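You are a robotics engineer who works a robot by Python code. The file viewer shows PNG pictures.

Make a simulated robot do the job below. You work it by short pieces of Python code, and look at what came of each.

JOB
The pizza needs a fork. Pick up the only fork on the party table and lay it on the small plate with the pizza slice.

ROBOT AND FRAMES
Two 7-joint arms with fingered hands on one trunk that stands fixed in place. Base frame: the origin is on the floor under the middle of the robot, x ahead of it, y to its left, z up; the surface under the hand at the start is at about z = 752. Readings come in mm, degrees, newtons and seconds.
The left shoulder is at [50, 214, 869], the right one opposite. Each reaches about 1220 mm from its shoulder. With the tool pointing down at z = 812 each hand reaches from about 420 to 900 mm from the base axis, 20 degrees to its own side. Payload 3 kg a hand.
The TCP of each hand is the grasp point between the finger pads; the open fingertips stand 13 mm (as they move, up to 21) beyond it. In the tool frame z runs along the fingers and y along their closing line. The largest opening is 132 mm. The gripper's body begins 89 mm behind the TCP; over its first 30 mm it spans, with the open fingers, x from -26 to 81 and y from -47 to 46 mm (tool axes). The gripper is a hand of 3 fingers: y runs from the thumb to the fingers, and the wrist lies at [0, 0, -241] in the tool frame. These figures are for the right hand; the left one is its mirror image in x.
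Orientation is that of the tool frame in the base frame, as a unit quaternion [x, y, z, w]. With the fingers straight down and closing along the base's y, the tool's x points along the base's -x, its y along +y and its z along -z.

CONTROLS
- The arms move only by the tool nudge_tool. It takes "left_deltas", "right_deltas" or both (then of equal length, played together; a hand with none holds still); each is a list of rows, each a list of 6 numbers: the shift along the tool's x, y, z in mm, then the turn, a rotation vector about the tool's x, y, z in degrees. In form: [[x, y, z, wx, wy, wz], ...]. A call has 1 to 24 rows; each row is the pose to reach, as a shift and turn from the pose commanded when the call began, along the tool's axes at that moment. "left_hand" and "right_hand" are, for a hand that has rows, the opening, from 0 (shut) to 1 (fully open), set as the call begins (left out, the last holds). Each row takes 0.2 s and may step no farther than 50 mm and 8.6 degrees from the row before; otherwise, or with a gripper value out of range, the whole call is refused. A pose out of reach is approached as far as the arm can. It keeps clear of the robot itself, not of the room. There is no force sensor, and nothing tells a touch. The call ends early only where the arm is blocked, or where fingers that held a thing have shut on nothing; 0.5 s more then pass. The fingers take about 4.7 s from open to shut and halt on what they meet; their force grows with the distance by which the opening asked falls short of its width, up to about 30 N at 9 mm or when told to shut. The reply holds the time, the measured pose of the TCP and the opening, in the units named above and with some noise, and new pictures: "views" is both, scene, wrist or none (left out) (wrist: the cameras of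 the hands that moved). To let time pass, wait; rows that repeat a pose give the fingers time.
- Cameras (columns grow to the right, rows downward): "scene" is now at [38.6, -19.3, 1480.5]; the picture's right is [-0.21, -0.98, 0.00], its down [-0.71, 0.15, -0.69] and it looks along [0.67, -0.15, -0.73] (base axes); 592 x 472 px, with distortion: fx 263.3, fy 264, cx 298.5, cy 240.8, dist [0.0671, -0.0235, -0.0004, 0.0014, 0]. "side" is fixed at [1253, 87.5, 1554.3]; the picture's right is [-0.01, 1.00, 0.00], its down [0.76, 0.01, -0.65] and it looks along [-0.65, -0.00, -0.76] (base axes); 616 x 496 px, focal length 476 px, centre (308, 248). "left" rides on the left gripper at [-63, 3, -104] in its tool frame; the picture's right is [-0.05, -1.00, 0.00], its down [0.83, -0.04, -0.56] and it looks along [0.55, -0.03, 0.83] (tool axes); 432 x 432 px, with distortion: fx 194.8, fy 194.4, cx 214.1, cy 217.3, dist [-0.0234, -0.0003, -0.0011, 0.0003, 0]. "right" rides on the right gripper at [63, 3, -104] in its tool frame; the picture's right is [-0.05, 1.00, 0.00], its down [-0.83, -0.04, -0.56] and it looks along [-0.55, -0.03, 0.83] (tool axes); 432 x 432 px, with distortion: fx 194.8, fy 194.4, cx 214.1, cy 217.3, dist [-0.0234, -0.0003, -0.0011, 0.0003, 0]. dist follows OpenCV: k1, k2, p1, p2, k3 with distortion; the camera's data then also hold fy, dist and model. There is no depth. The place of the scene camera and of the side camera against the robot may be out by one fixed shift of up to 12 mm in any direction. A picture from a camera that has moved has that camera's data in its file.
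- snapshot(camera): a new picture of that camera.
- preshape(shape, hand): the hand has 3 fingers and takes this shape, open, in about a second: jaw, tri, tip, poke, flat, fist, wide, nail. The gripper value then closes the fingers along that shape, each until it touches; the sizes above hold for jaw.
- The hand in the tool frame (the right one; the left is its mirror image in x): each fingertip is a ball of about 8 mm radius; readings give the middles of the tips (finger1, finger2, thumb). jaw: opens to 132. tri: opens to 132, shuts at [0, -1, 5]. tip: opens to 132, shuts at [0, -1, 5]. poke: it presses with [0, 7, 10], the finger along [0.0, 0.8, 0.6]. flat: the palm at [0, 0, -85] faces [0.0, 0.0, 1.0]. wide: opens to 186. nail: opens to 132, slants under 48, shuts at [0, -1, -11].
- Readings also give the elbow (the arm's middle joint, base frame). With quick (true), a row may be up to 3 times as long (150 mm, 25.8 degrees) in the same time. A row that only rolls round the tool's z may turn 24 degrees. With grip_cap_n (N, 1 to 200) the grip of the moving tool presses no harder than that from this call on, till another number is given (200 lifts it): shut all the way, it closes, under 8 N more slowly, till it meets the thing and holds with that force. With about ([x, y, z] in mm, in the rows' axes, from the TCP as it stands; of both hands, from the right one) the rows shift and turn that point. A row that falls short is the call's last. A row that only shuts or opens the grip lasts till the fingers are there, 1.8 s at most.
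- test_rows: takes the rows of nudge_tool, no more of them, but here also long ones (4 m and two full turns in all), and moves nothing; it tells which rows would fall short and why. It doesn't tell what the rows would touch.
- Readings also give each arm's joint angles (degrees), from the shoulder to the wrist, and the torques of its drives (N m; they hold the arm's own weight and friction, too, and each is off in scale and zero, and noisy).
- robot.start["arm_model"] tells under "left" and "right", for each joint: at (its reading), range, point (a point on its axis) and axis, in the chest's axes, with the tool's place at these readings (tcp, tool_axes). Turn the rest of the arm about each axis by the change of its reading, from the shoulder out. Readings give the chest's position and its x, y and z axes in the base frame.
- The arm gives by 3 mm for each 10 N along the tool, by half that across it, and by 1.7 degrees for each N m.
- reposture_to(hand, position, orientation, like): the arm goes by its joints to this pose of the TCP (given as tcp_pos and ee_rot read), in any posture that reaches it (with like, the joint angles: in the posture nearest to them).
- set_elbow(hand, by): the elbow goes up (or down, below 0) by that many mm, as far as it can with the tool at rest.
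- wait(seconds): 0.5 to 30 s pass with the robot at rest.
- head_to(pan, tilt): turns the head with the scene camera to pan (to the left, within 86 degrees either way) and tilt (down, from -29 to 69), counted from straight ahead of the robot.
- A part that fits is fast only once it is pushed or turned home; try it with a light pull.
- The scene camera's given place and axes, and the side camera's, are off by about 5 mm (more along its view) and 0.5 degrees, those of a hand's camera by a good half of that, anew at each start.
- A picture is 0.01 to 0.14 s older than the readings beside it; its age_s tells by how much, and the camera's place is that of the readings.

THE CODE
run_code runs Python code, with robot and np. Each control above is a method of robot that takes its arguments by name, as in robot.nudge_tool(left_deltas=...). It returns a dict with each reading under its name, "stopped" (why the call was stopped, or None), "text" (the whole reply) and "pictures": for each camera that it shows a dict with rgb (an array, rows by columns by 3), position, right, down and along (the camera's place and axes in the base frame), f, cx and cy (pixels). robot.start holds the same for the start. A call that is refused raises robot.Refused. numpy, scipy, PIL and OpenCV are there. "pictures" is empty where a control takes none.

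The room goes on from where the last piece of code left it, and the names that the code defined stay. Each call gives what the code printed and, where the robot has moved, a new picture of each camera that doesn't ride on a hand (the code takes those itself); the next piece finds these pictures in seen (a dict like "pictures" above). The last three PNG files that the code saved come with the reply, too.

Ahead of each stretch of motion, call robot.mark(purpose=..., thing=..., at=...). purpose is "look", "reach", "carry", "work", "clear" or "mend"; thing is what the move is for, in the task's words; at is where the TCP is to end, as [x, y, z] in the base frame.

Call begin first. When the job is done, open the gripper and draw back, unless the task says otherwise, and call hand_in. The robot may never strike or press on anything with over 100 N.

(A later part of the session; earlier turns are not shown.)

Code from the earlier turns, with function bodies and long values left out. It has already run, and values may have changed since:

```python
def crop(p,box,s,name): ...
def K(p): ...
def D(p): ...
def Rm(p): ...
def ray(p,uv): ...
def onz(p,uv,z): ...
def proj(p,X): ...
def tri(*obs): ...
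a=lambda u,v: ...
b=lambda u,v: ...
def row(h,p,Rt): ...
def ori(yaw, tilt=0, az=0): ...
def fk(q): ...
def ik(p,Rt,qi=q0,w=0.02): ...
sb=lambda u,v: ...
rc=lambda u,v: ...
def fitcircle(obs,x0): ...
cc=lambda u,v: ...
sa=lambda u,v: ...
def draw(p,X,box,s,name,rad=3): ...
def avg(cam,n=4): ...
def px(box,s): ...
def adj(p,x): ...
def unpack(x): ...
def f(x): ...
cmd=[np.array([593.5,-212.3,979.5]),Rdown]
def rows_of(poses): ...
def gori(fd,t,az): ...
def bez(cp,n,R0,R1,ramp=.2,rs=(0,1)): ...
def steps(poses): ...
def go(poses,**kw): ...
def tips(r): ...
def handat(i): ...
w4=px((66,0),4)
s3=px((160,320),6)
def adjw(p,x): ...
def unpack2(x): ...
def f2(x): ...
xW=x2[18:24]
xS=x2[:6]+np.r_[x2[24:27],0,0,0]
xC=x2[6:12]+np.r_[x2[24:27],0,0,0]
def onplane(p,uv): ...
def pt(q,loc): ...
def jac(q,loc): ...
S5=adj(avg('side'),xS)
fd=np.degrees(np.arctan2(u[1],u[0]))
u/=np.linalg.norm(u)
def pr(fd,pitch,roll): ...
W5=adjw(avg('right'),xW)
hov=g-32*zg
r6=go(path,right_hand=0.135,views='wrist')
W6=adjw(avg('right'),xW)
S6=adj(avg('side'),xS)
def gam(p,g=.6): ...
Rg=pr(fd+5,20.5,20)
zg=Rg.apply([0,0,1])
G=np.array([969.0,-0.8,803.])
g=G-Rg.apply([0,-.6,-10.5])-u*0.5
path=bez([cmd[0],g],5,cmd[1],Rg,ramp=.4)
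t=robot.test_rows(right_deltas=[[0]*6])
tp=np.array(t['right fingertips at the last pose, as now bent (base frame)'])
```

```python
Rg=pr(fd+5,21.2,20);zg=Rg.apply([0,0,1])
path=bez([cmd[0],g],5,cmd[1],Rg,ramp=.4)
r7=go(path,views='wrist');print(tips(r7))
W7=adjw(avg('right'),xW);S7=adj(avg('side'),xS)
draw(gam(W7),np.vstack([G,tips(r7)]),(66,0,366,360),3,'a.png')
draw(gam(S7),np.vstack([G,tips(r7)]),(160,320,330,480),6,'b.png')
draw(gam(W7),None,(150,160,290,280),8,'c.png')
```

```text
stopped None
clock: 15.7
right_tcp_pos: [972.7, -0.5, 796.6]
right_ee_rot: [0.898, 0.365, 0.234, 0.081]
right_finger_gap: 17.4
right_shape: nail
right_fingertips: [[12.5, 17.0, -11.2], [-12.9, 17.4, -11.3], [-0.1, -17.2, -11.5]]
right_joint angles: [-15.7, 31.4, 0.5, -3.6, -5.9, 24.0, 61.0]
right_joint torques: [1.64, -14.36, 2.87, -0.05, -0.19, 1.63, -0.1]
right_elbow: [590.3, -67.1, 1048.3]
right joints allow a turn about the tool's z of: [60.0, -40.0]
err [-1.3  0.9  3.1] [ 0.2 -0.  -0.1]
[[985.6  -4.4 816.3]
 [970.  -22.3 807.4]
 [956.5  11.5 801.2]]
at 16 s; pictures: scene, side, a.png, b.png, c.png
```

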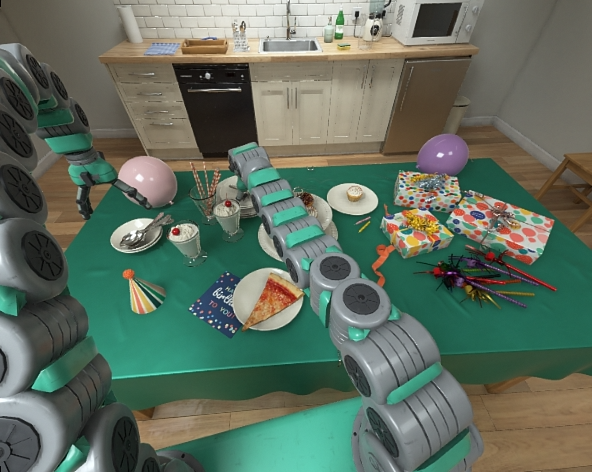

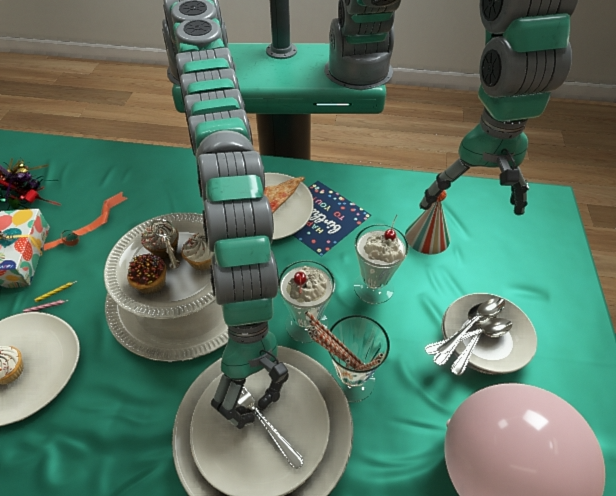

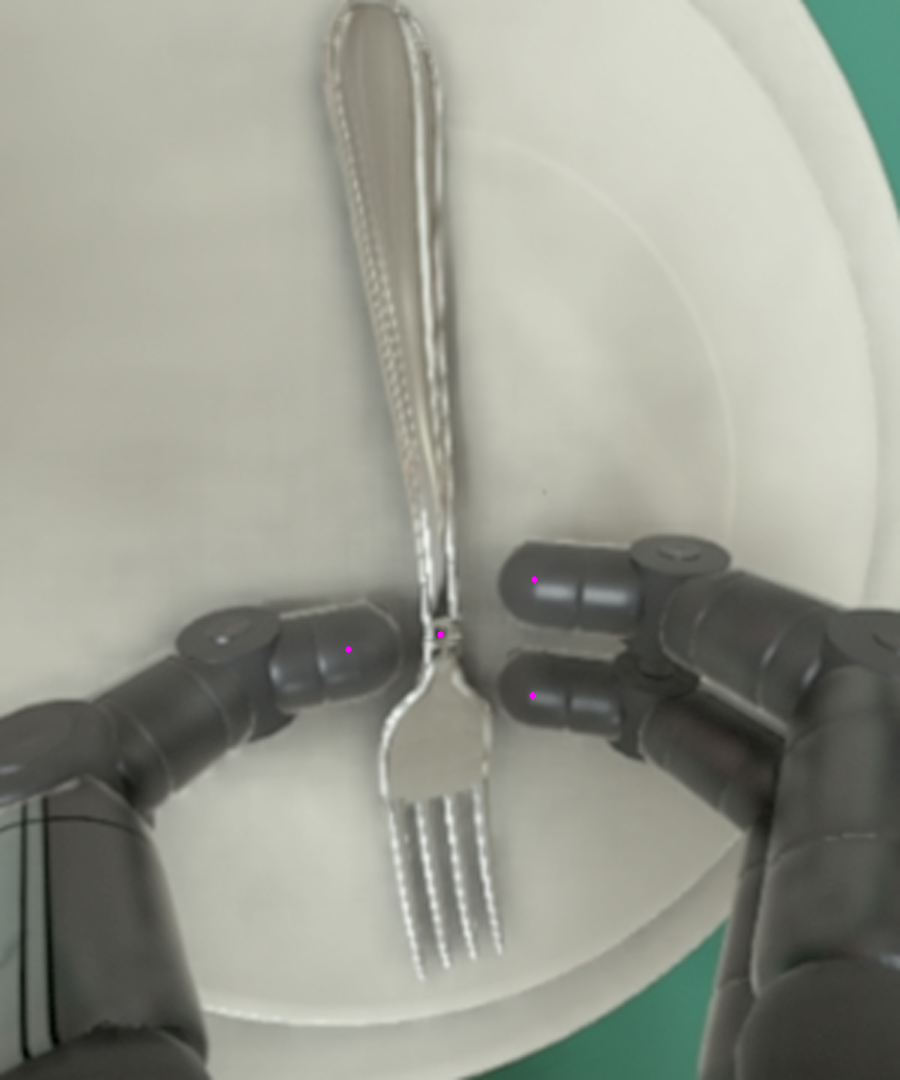

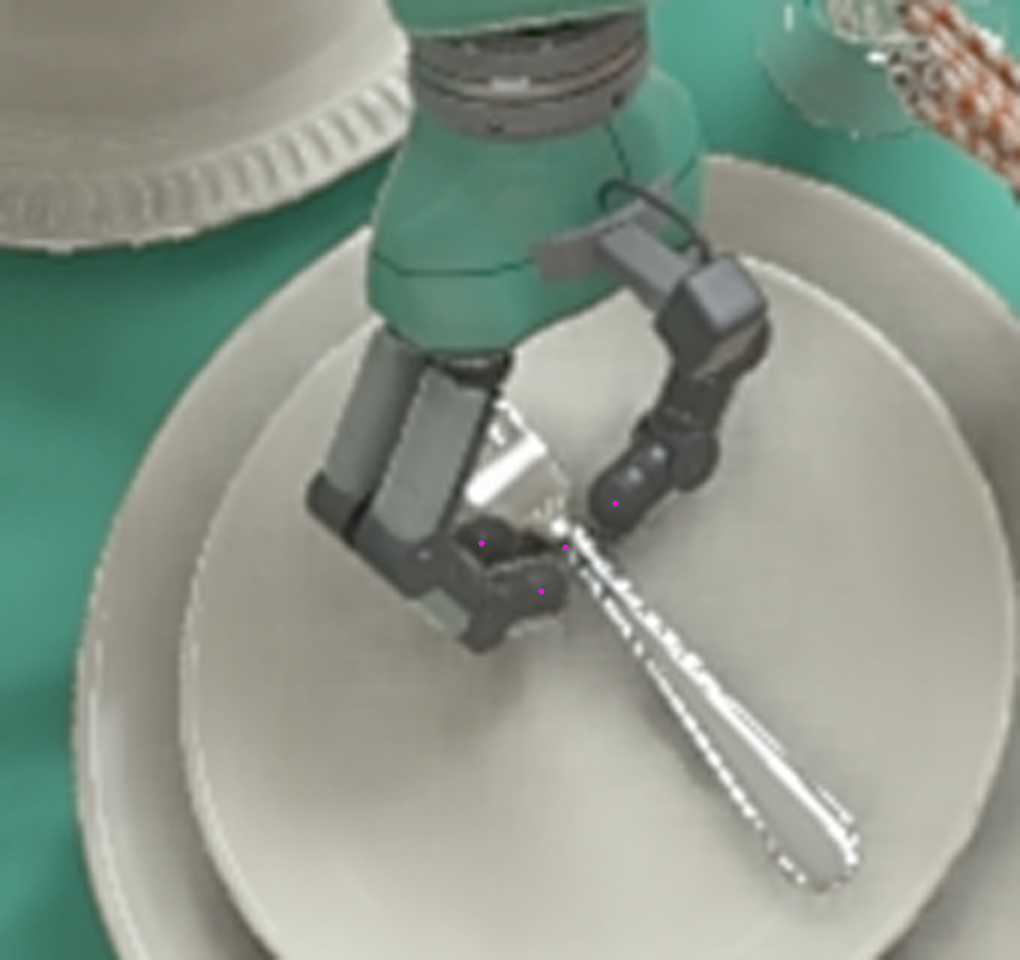

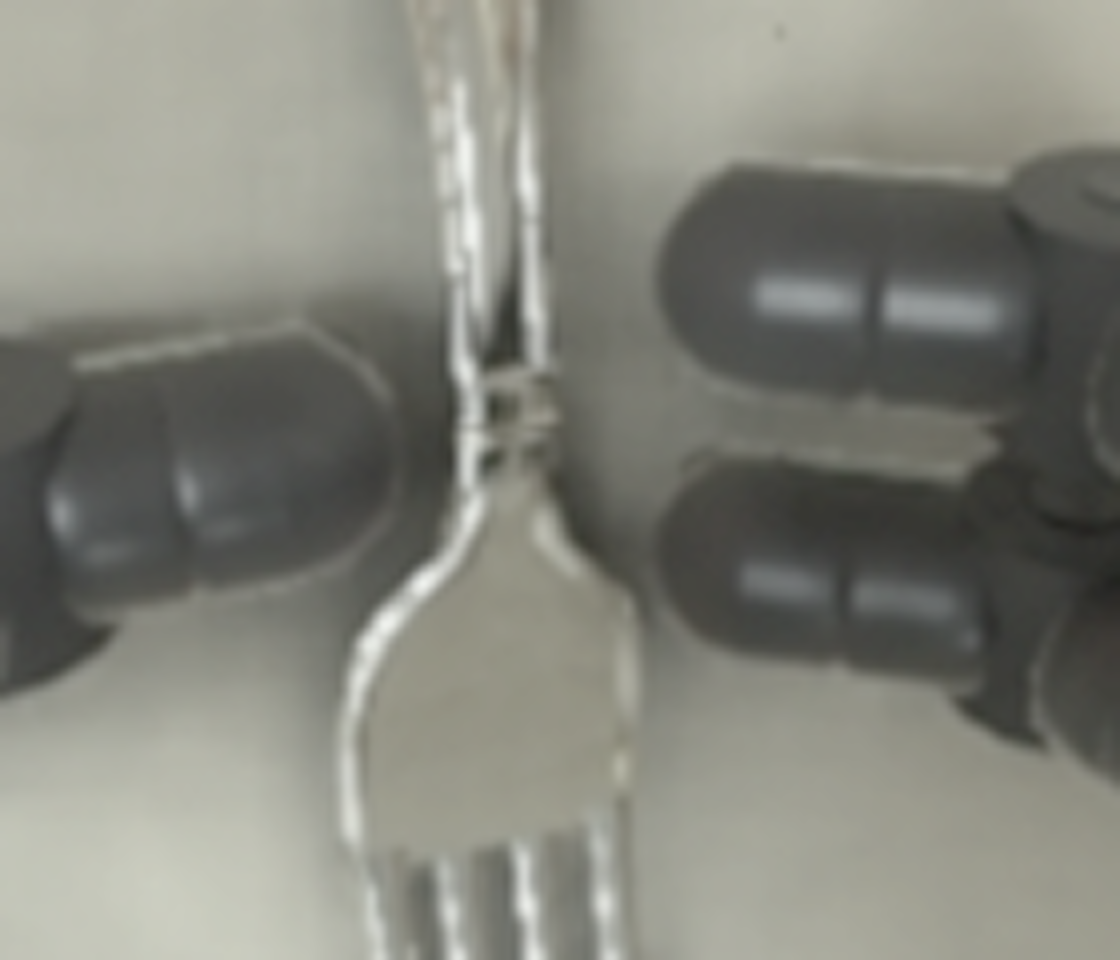

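```python
r8=go([(g+[0,0,1.2],Rg),(g+[0,0,.8],Rg),(g+[0,0,.3],Rg),(g,Rg),(g,Rg)],right_hand=0,grip_cap_n=5,views='wrist');print(tips(r8))
W8=adjw(avg('right'),xW);S8=adj(avg('side'),xS)
W8b=adjw(avg('right',2),xW)
t=robot.test_rows(right_deltas=[[0]*6]);tp=np.array(t['right fingertips at the last pose, as now bent (base frame)']);print(cmd[1].inv().apply(tp-cmd[0]))
draw(gam(W8b),None,(66,0,366,360),3,'a.png')
draw(gam(S8),None,(160,320,330,480),6,'b.png')
draw(gam(W8b),None,(150,160,290,280),8,'c.png')
```

```text
stopped None
clock: 17.1
right_tcp_pos: [972.7, -1.2, 795.0]
right_ee_rot: [0.897, 0.365, 0.234, 0.082]
right_finger_gap: 4.1
right_shape: nail
right_fingertips: [[11.5, 7.3, -11.8], [-11.8, 10.1, -10.2], [-0.1, -11.3, -12.9]]
right_joint angles: [-15.2, 32.6, 0.1, -5.4, -6.0, 25.3, 60.7]
right_joint torques: [1.25, -21.67, 2.61, -1.1, -0.09, 0.55, 0.08]
right_elbow: [591.6, -68.3, 1033.6]
right joints allow a turn about the tool's z of: [110.0, -230.0]
err [-1.3  0.2  1.5] [ 0.1 -0.  -0.2]
[[978.7   1.2 811.8]
 [966.7 -16.9 802.9]
 [959.5   6.6 802.7]]
[[ 12.4   8.1 -11.9]
 [-12.1   9.7 -11.2]
 [  0.1 -10.6 -13.5]]
at 17 s; pictures: scene, side, a.png, b.png, c.png
```

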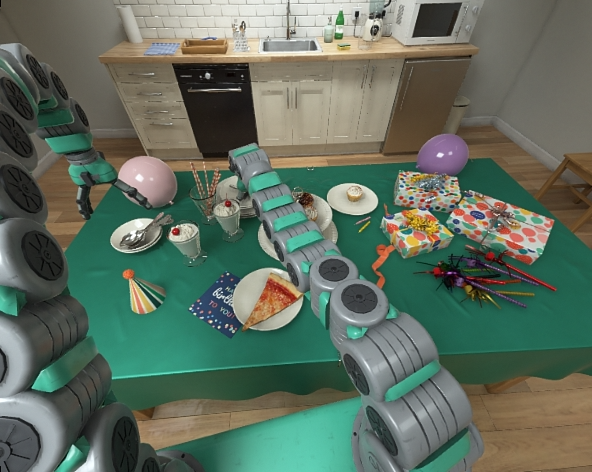

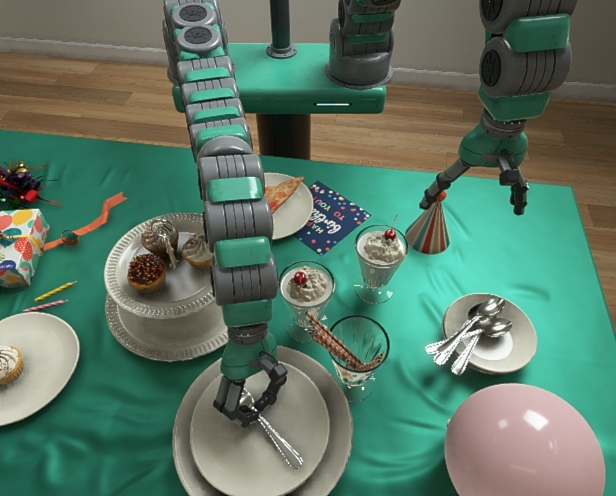

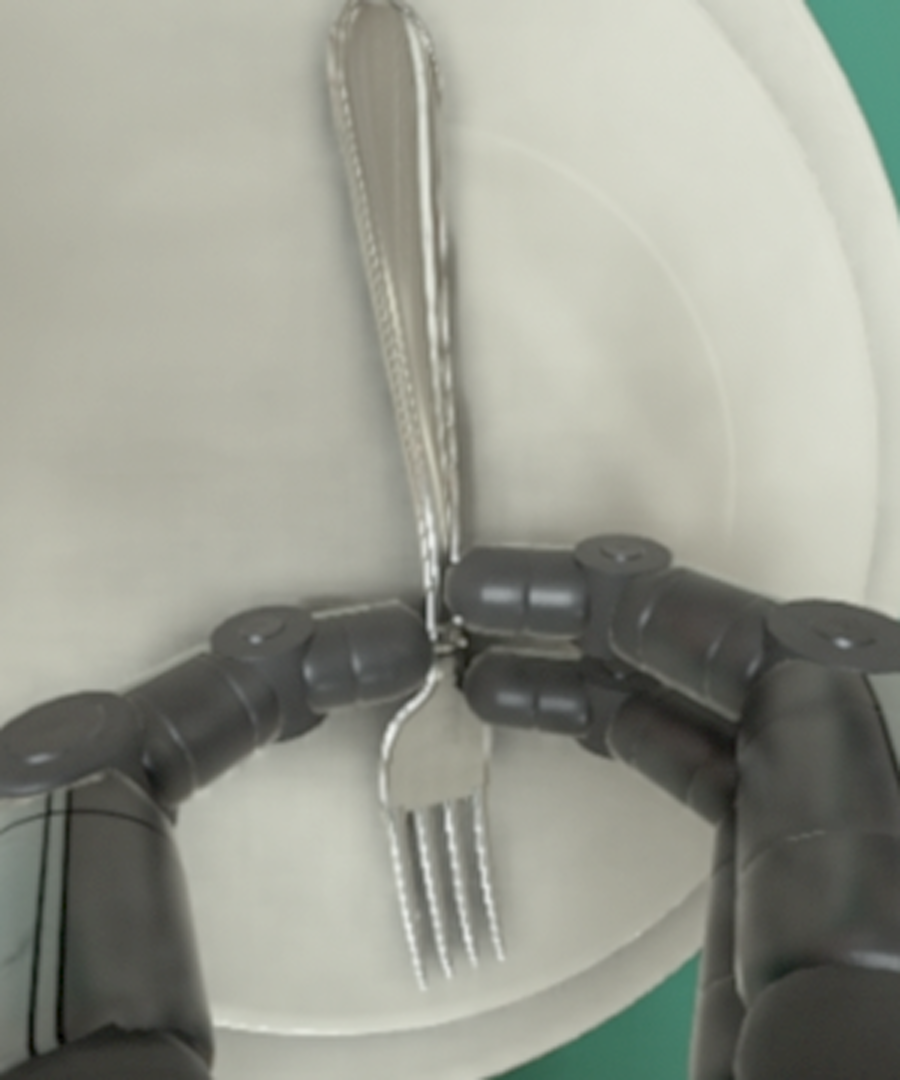

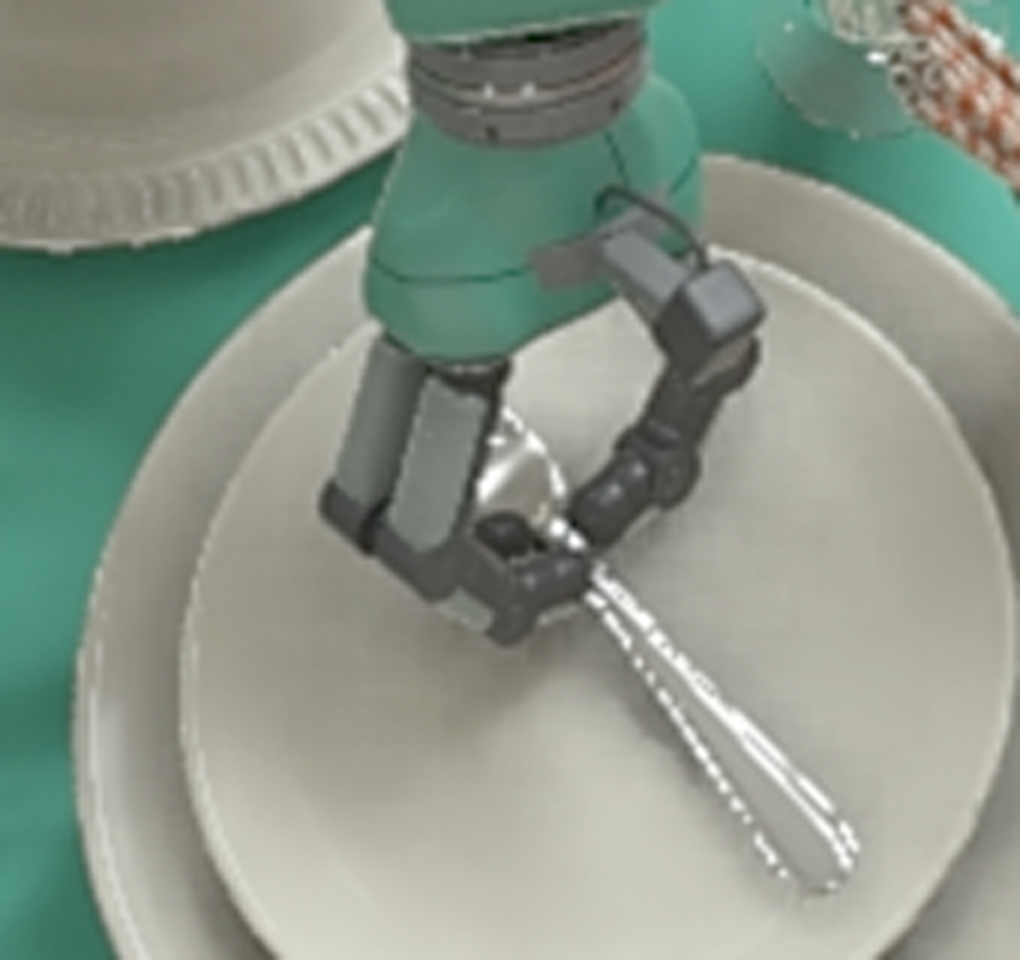

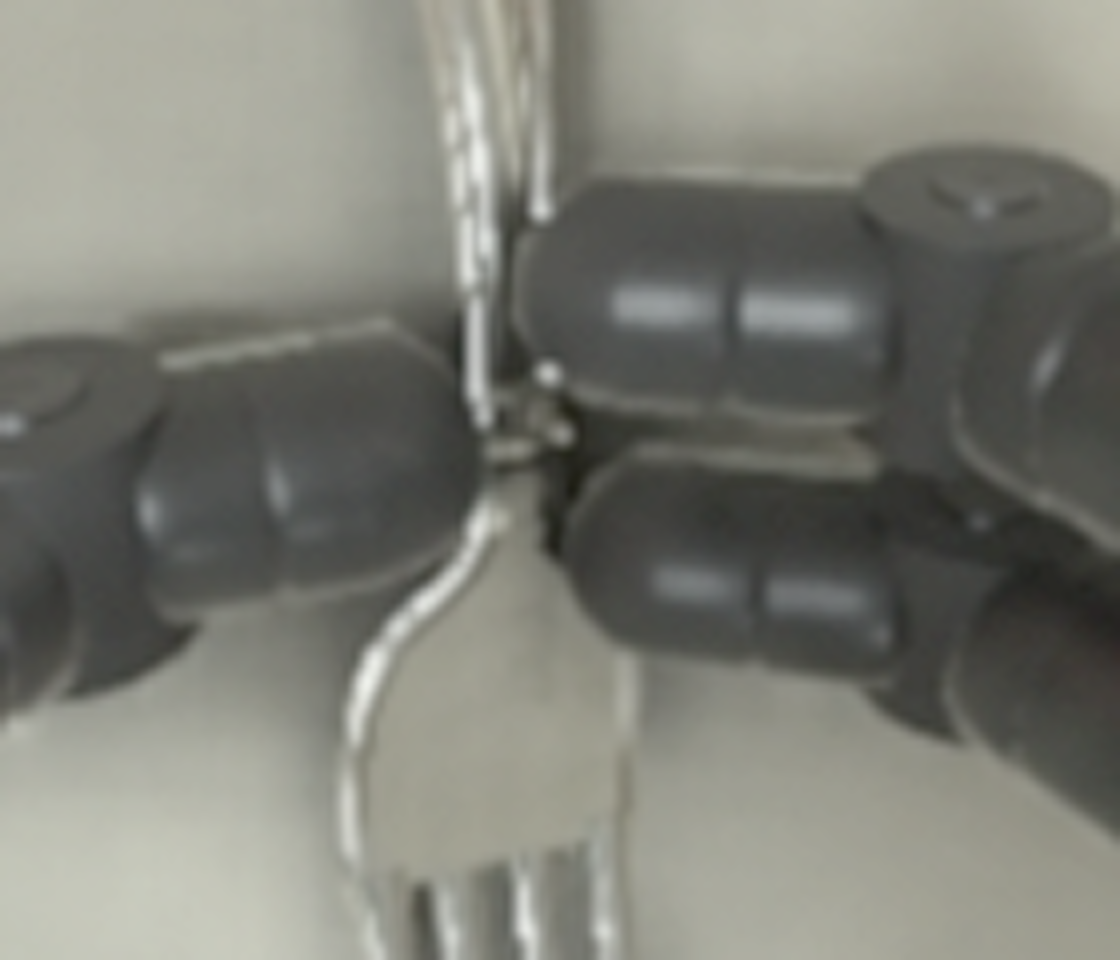

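```python
robot.mark(purpose='carry',thing='the fork',at=[510.,22.,770.])
path=bez([cmd[0],g+[-4,-1,8],g+[-32,-10,16]],7,Rg,Rg,ramp=.4)
t=robot.test_rows(right_deltas=rows_of(path))['text'];print(t);assert t.startswith('every')
r9=go(path,views='wrist');print(tips(r9))
W9=adjw(avg('right'),xW);S9=adj(avg('side'),xS)
draw(gam(W9),None,(66,0,366,360),3,'a.png')
draw(gam(S9),None,(160,320,330,480),6,'b.png')
draw(gam(W9),None,(150,160,290,280),8,'c.png')
```

```text
every row is in reach
right fingertips at the last pose, as now bent (base frame): [[949.0, -9.0, 827.0], [935.0, -27.0, 819.0], [929.0, -4.0, 818.0]]
stopped None
clock: 18.8
right_tcp_pos: [943.4, -11.6, 809.9]
right_ee_rot: [0.897, 0.364, 0.236, 0.082]
right_finger_gap: 0.8
right_shape: nail
right_fingertips: [[12.4, 6.1, -11.6], [-12.0, 7.7, -10.7], [-0.4, -9.9, -13.0]]
right_joint angles: [-16.8, 25.5, 1.3, 5.6, -7.6, 17.6, 62.9]
right_joint torques: [1.23, -25.9, 1.68, -3.91, 0.07, -0.67, 0.02]
right_elbow: [569.2, -71.3, 1132.3]
right joints allow a turn about the tool's z of: [120.0, -240.0]
err [ 1.4 -0.2  0.4] [ 0.   0.2 -0. ]
[[949.3  -7.7 826.5]
 [935.5 -25.7 817.4]
 [930.8  -5.1 818. ]]
at 19 s; pictures: scene, side, a.png, b.png, c.png
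```

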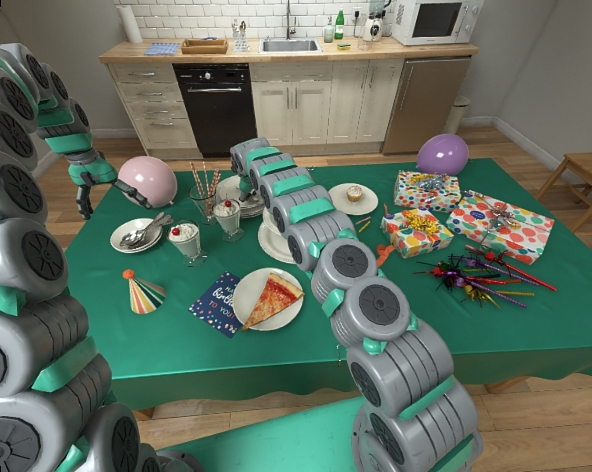

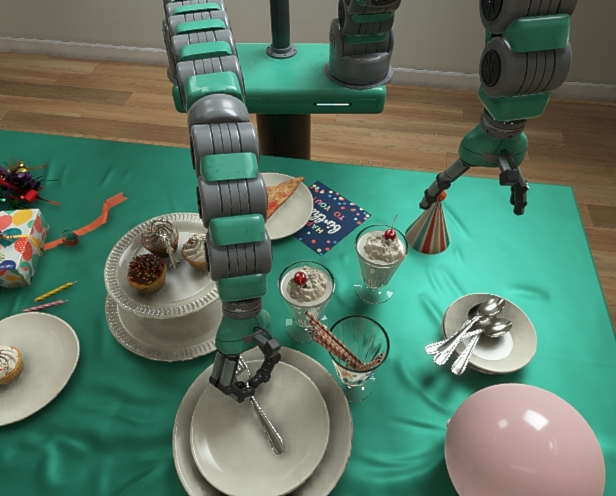

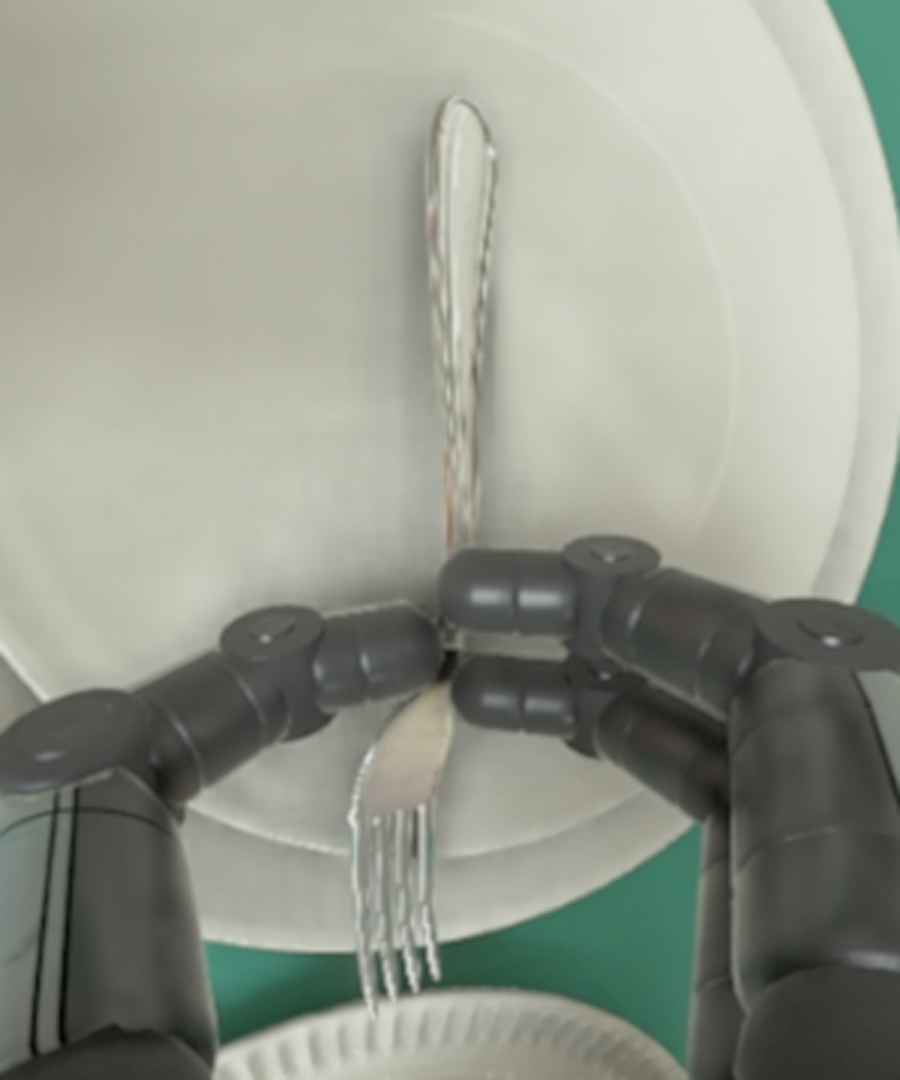

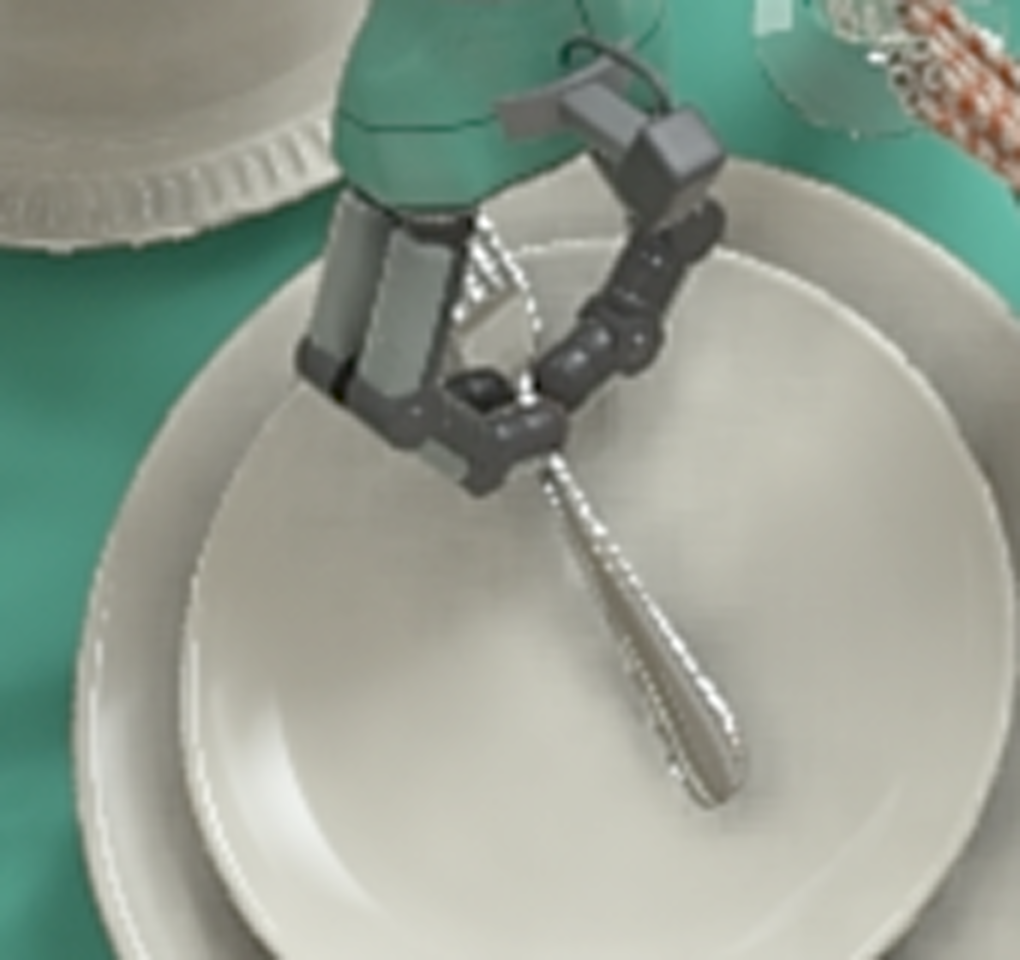

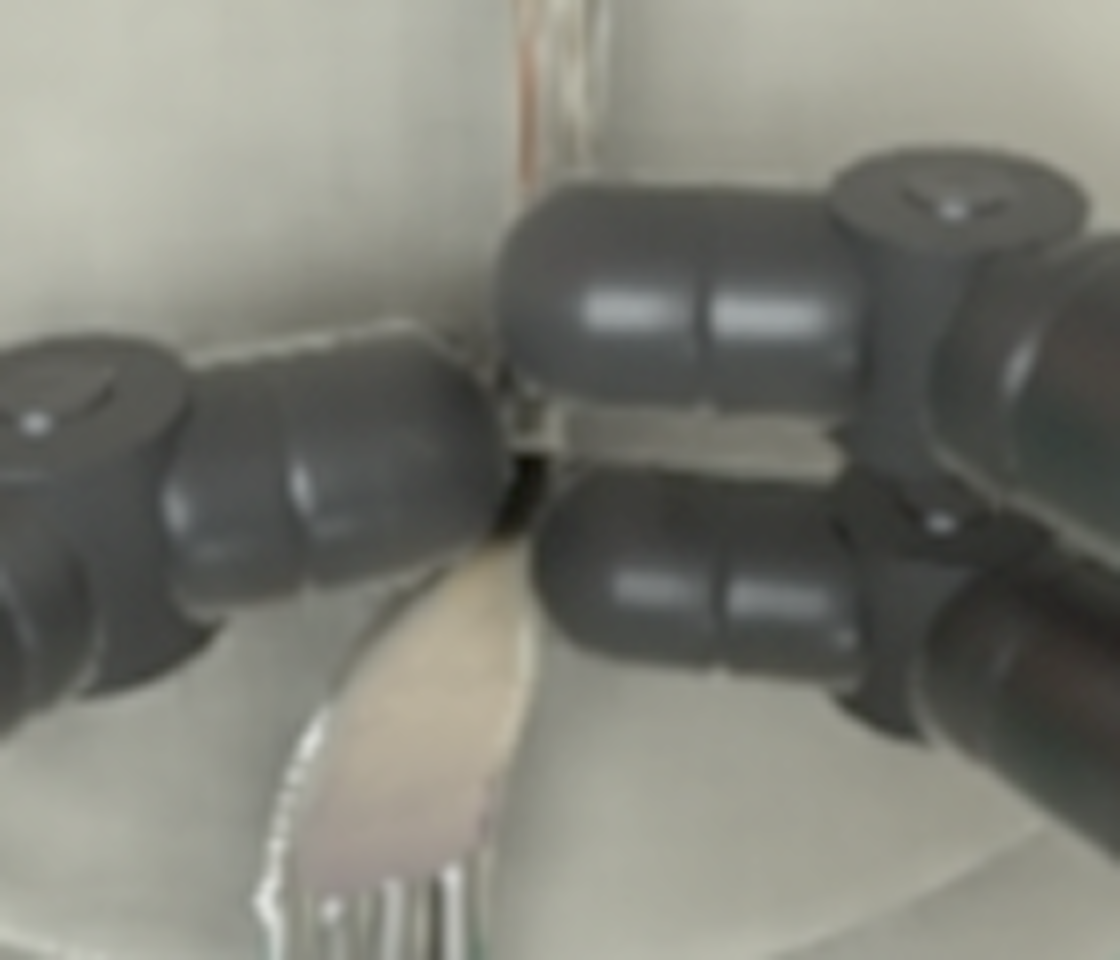

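```python
w3=px((66,0),3)
print('end',tri((W9,w3(458,95)),(S9,s3(722,803))))
print('tineL',tri((W9,w3(374,1019)),(S9,s3(480,213))))
print('root',tri((W9,w3(393,810)),(S9,s3(483,298))))
print(onz(W9,w3(449,640),812),onz(W9,w3(449,640),816))
for d in (850,870,890,910,930):
    X=np.array([50+d*np.cos(.24),-213.7+d*np.sin(.24),806])
    for t_ in range(0,36,1):
        Rt=pr(14,t_,0);q,e=ik(X-Rt.apply([0,0,-11]),Rt,np.array([-14,30,0,-2,0,25,90.]))
        if e<.5:print(d,t_,q);break
C9=adj(avg('scene'),xC)
draw(C9,None,(205,130,305,220),10,'a.png')
draw(W9,None,(0,0,432,432),3,'b.png')
```

```text
end (array([1031.1,   44.5,  796.9]), [1.2, 1.2])
tineL (array([893.7, -24. , 854. ]), [4.6, 4.6])
root (array([904. , -27.6, 812.8]), [0.7, 0.7])
[940.1 -15.5 812. ] [939.9 -14.1 816. ]
850 9 [-13.7  29.6   0.   -2.6   0.1  30.9  89.7]
870 13 [-13.7  29.9   0.   -2.8   0.1  29.5  89.7]
890 17 [-13.7  30.5  -0.   -3.4   0.1  28.4  89.7]
910 21 [-13.7  31.8   0.   -5.2   0.1  28.1  89.7]
930 26 [-13.7  30.3   0.   -2.1   0.1  23.8  89.7]
at 19 s; pictures: a.png, b.png
```

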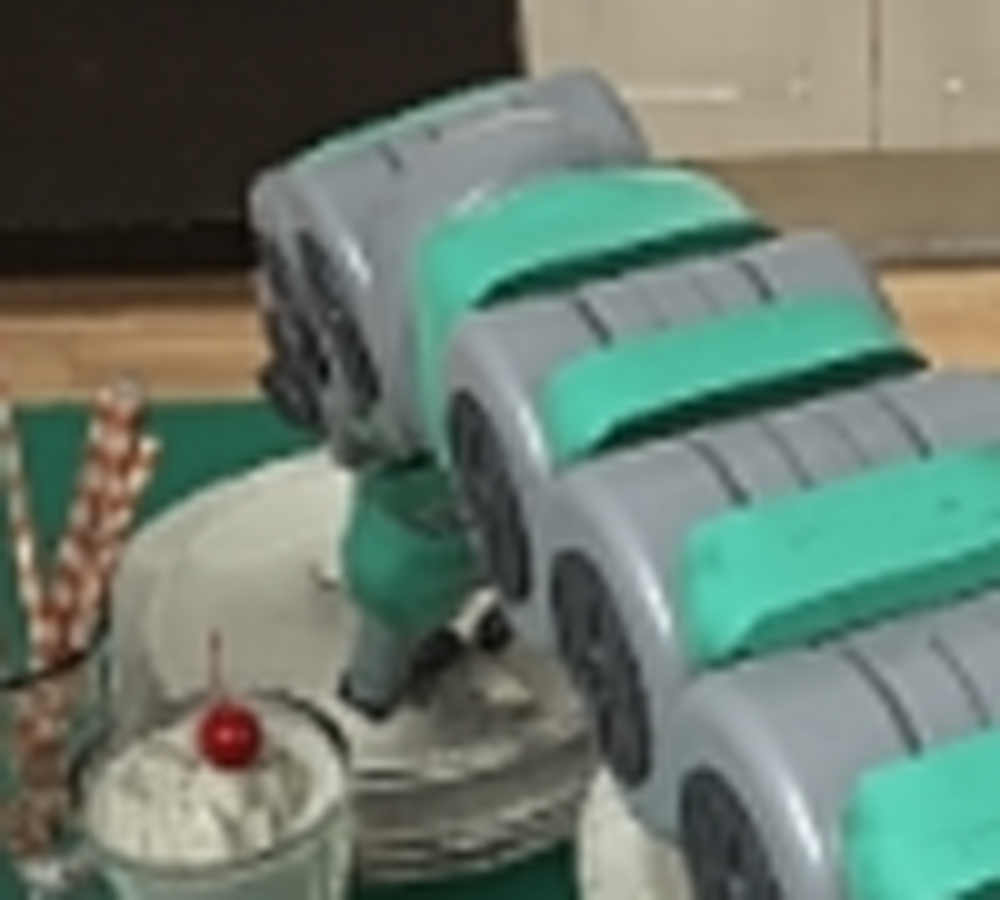

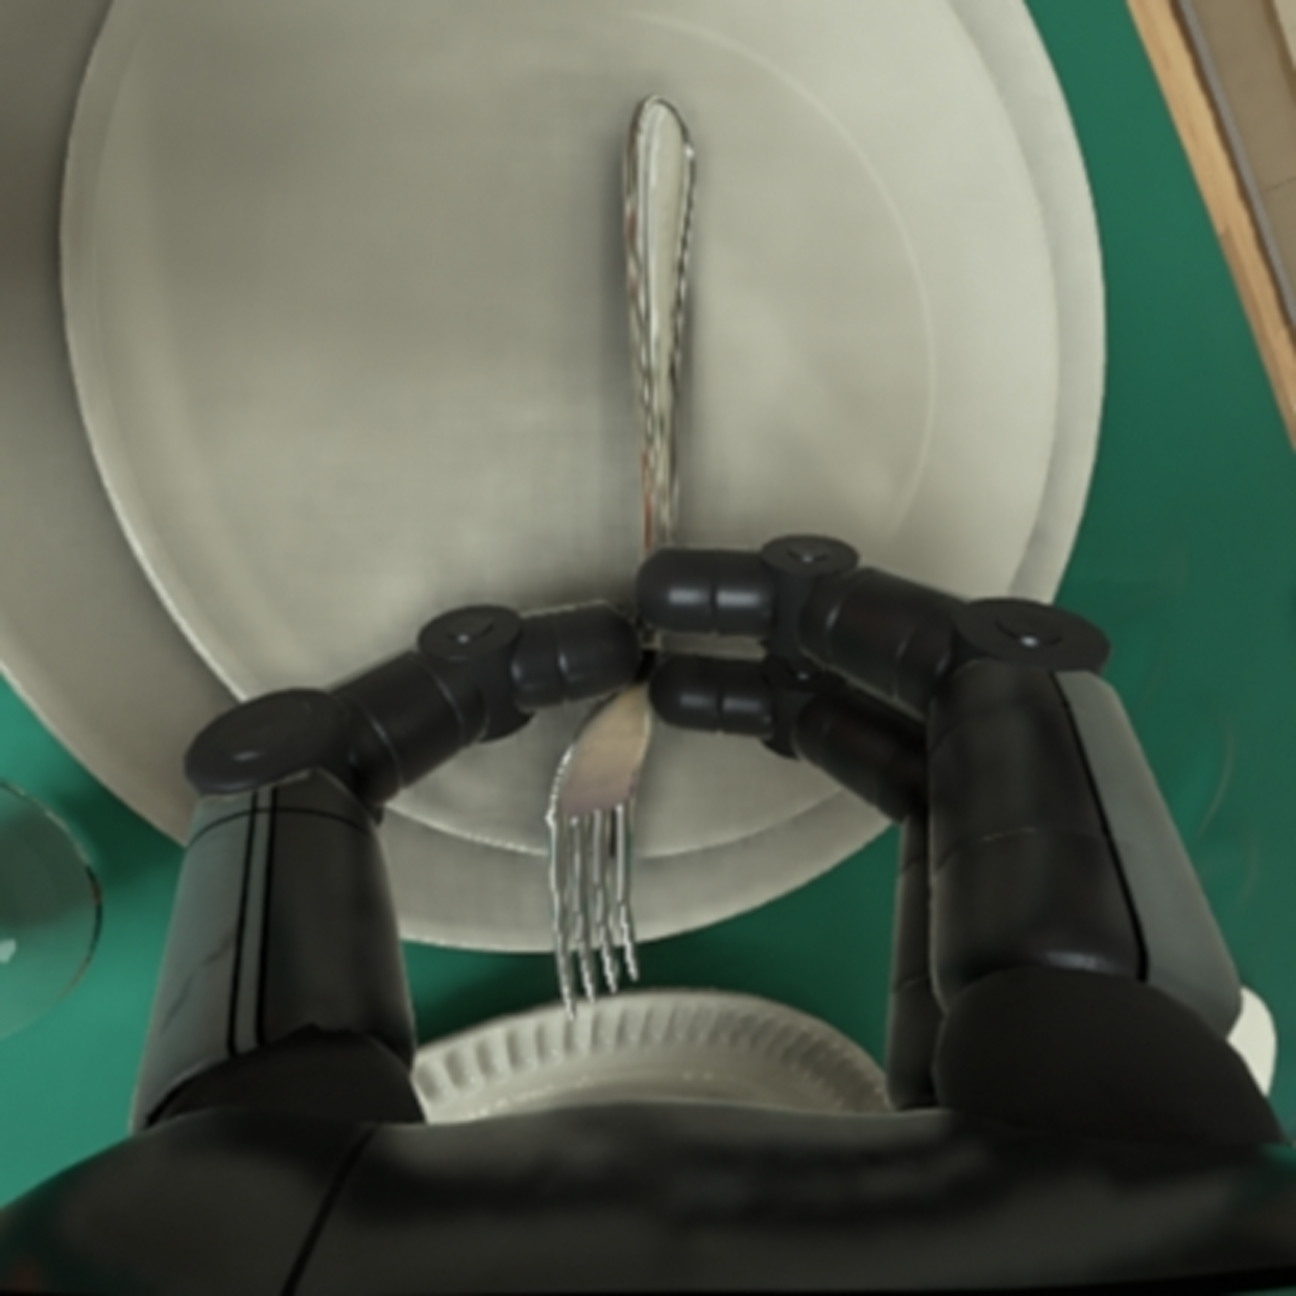

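```python
p1=cmd[0]+[-12.5,-9,-6]
robot.mark(purpose='mend',thing='the fork',at=list(map(float,p1)))
path=bez([cmd[0],cmd[0]+[-11,-8,-1],p1],4,Rg,Rg,ramp=.4)
r10=go(path,views='wrist');print(tips(r10))
draw(gam(r10['pictures']['right']),None,(66,0,366,360),3,'c.png')
r11=go([tuple(cmd)],right_hand=0.17);print(tips(r11))
W11=adjw(avg('right'),xW);S11=adj(avg('side'),xS);W11=adjw(avg('right'),xW)
draw(gam(W11),None,(66,0,366,360),3,'a.png')
draw(gam(S11),None,(160,320,330,480),6,'b.png')
```

```text
stopped None
clock: 20.0
right_tcp_pos: [930.3, -19.6, 805.6]
right_ee_rot: [0.897, 0.365, 0.235, 0.083]
right_finger_gap: 0.3
right_shape: nail
right_fingertips: [[12.1, 4.7, -11.7], [-12.0, 7.7, -10.7], [-0.4, -9.9, -13.0]]
right_joint angles: [-16.7, 24.3, 1.6, 7.8, -8.2, 15.8, 63.2]
right_joint torques: [2.17, -16.25, 2.63, 4.15, 0.07, 2.16, 0.07]
right_elbow: [562.6, -79.0, 1142.9]
right joints allow a turn about the tool's z of: [120.0, -240.0]
err [0.8 0.8 2.1] [-0.   0.  -0.2]
[[935.1 -14.9 821.7]
 [922.4 -33.7 813.1]
 [917.7 -13.  813.7]]
stopped None
clock: 21.5
right_tcp_pos: [928.7, -20.5, 803.6]
right_ee_rot: [0.897, 0.364, 0.235, 0.082]
right_finger_gap: 22.3
right_shape: nail
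right_fingertips: [[11.9, 19.5, -11.1], [-12.0, 18.6, -11.4], [0.5, -20.9, -11.9]]
right_joint angles: [-16.6, 24.4, 1.6, 7.9, -8.2, 15.8, 63.2]
right_joint torques: [0.84, -24.45, 1.75, -5.83, 0.11, -0.18, 0.07]
right_elbow: [564.2, -81.1, 1142.3]
right joints allow a turn about the tool's z of: [120.0, -240.0]
err [-0.8 -0.1  0.1] [ 0.   0.1 -0.1]
[[942.8 -26.6 823.8]
 [927.2 -42.5 815.2]
 [910.4  -5.4 807.5]]
at 21 s; pictures: scene, side, c.png, a.png, b.png
```

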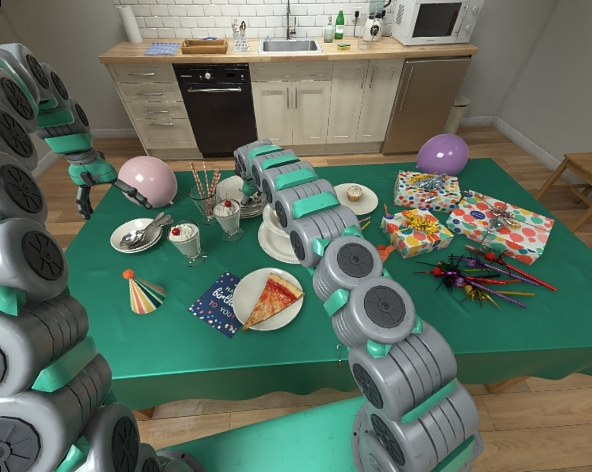

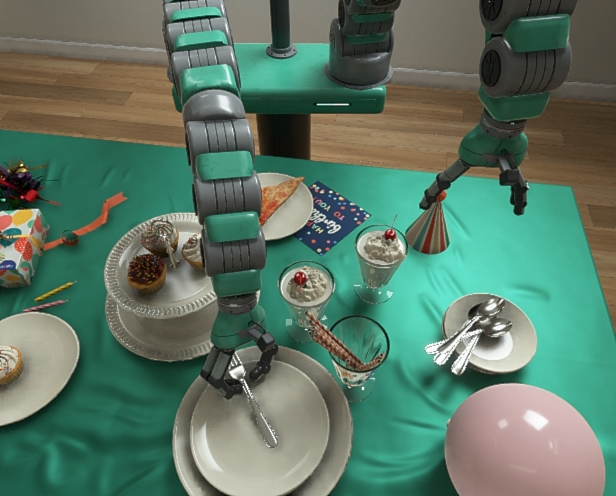

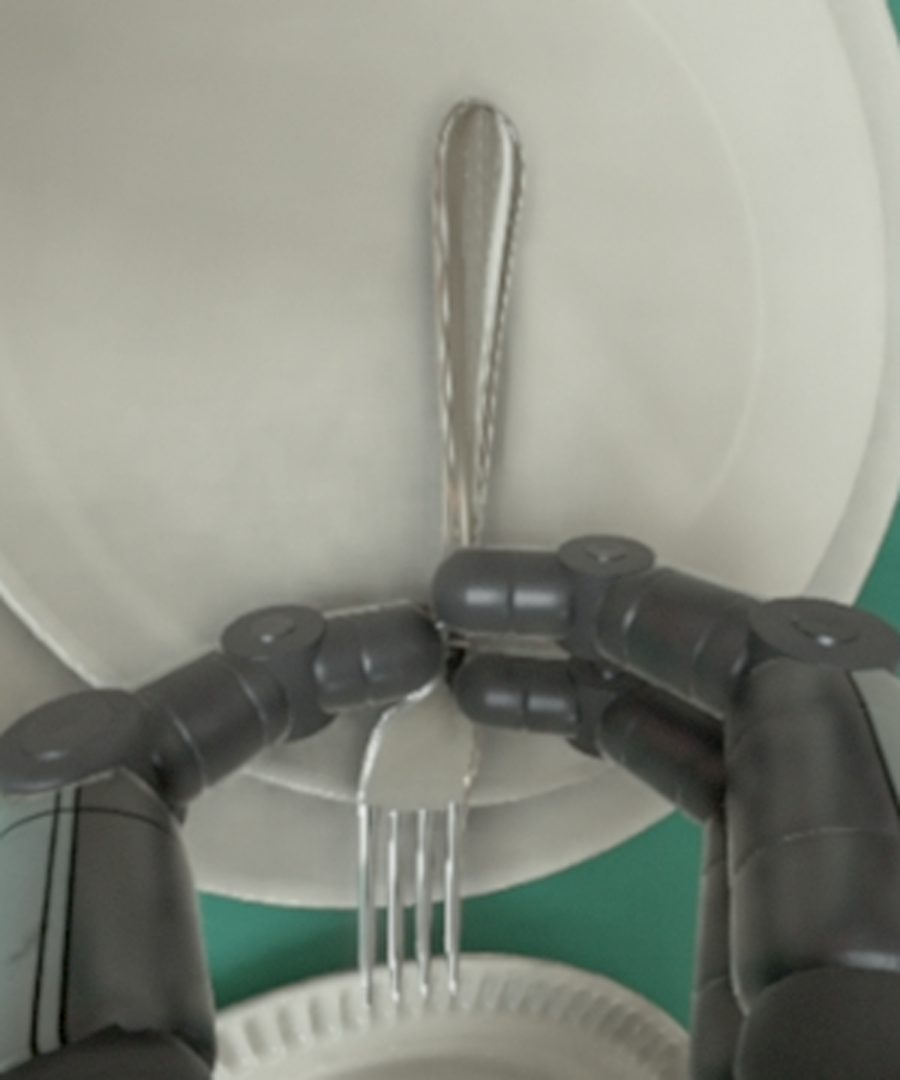

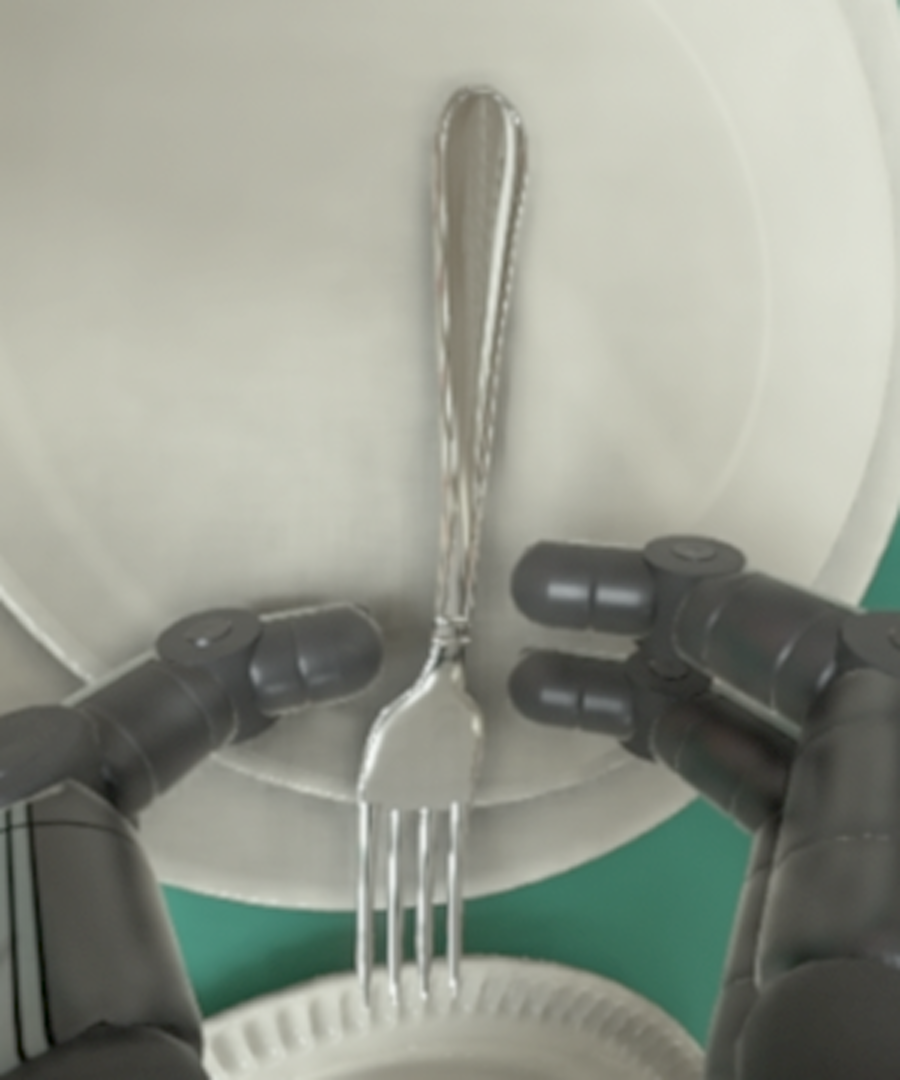

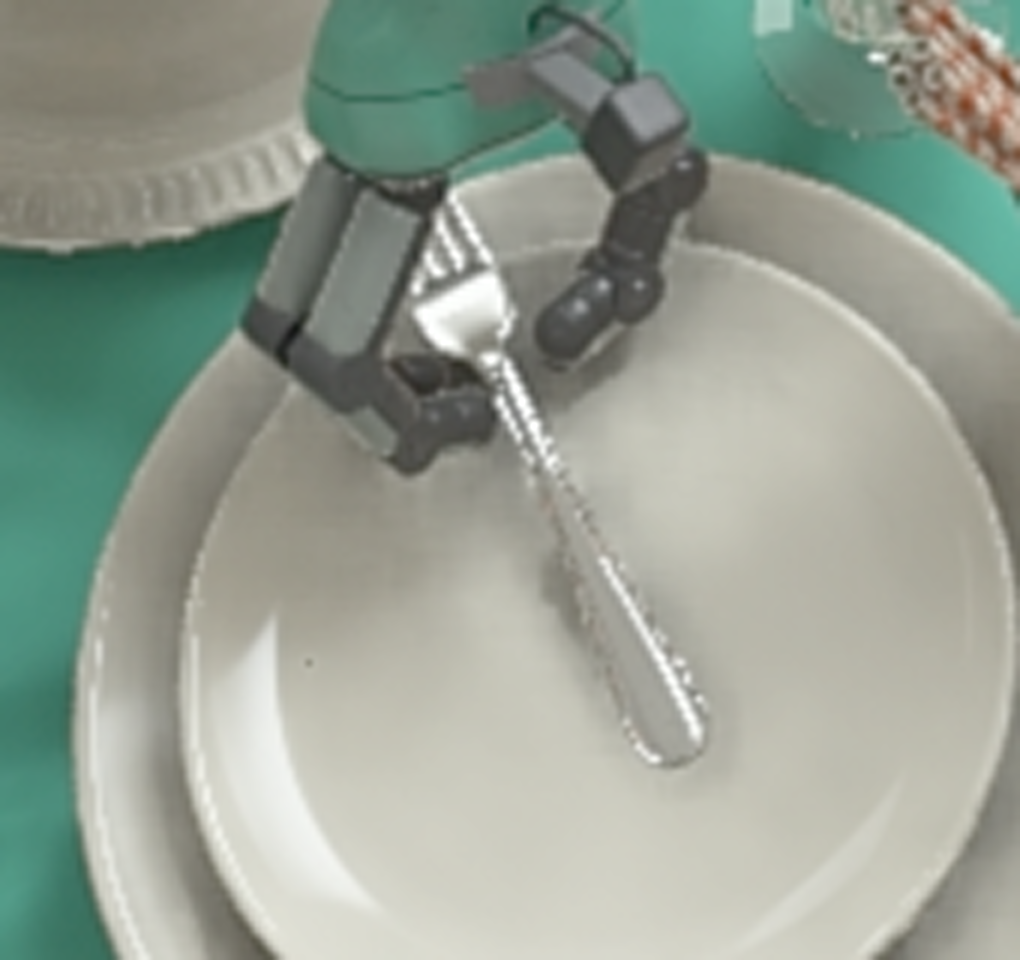

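```python
E=tri((W11,w3(481,88)),(S11,s3(680,763)));print('end',E)
print('root',tri((W11,w3(410,806)),(S11,s3(452,283))))
print('ring',tri((W11,w3(452,632)),(S11,s3(503,388))))
for z in(806,809,812):print(z,onz(W11,w3(452,632),z),onz(S11,s3(503,388),z))
B=onz(W11,w3(481,88),793);Ro=onz(W11,w3(410,806),800);u=B-Ro;print(np.linalg.norm(u));u[2]=0;fd=np.degrees(np.arctan2(u[1],u[0]));print(fd);u/=np.linalg.norm(u);nn=np.array([-u[1],u[0],0])
G=onz(W11,w3(452,632),809)
for pitch,roll in[(15,10),(16,10),(17,10),(14,14),(15,14),(16,14),(17,6),(18,6),(18,3),(19,0)]:
    Rt=pr(fd+1,pitch,roll);gg=G-[0,0,4]-Rt.apply([0,-.6,-11.5]);print(pitch,roll,robot.test_rows(right_deltas=rows_of(bez([cmd[0],gg],7,cmd[1],Rt)))['text'][-200:])
```

```text
end (array([1020.5,   32.6,  793.2]), [0.8, 0.8])
root (array([894.7, -38.8, 805.5]), [0.8, 0.8])
ring (array([928.7, -20.9, 812.4]), [1.0, 1.0])
806 [928.9 -24.2 806. ] [926.4 -21.  806. ]
809 [928.7 -23.1 809. ] [927.7 -20.5 809. ]
812 [928.4 -22.1 812. ] [929.  -20.1 812. ]
148.56652300228515
30.562773862979597
15 10 every row is in reach
right fingertips at the last pose, as now bent (base frame): [[948.0, -34.0, 812.0], [928.0, -46.0, 805.0], [919.0, -6.0, 803.0]]
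16 10 every row is in reach
right fingertips at the last pose, as now bent (base frame): [[948.0, -34.0, 812.0], [928.0, -46.0, 805.0], [919.0, -6.0, 803.0]]
17 10 every row is in reach
right fingertips at the last pose, as now bent (base frame): [[948.0, -34.0, 812.0], [928.0, -46.0, 805.0], [919.0, -6.0, 803.0]]
14 14 every row is in reach
right fingertips at the last pose, as now bent (base frame): [[948.0, -34.0, 813.0], [928.0, -46.0, 807.0], [919.0, -6.0, 801.0]]
15 14 every row is in reach
right fingertips at the last pose, as now bent (base frame): [[948.0, -34.0, 813.0], [928.0, -46.0, 807.0], [919.0, -6.0, 801.0]]
16 14 every row is in reach
right fingertips at the last pose, as now bent (base frame): [[948.0, -34.0, 813.0], [928.0, -46.0, 806.0], [919.0, -5.0, 801.0]]
17 6 every row is in reach
right fingertips at the last pose, as now bent (base frame): [[948.0, -34.0, 811.0], [929.0, -46.0, 804.0], [918.0, -6.0, 804.0]]
18 6 every row is in reach
right fingertips at the last pose, as now bent (base frame): [[948.0, -34.0, 811.0], [929.0, -46.0, 803.0], [918.0, -6.0, 804.0]]
18 3 every row is in reach
right fingertips at the last pose, as now bent (base frame): [[949.0, -34.0, 810.0], [929.0, -46.0, 802.0], [918.0, -6.0, 805.0]]
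19 0 every row is in reach
right fingertips at the last pose, as now bent (base frame): [[949.0, -34.0, 809.0], [929.0, -46.0, 801.0], [918.0, -6.0, 806.0]]
at 21 s; pictures: scene, side
```

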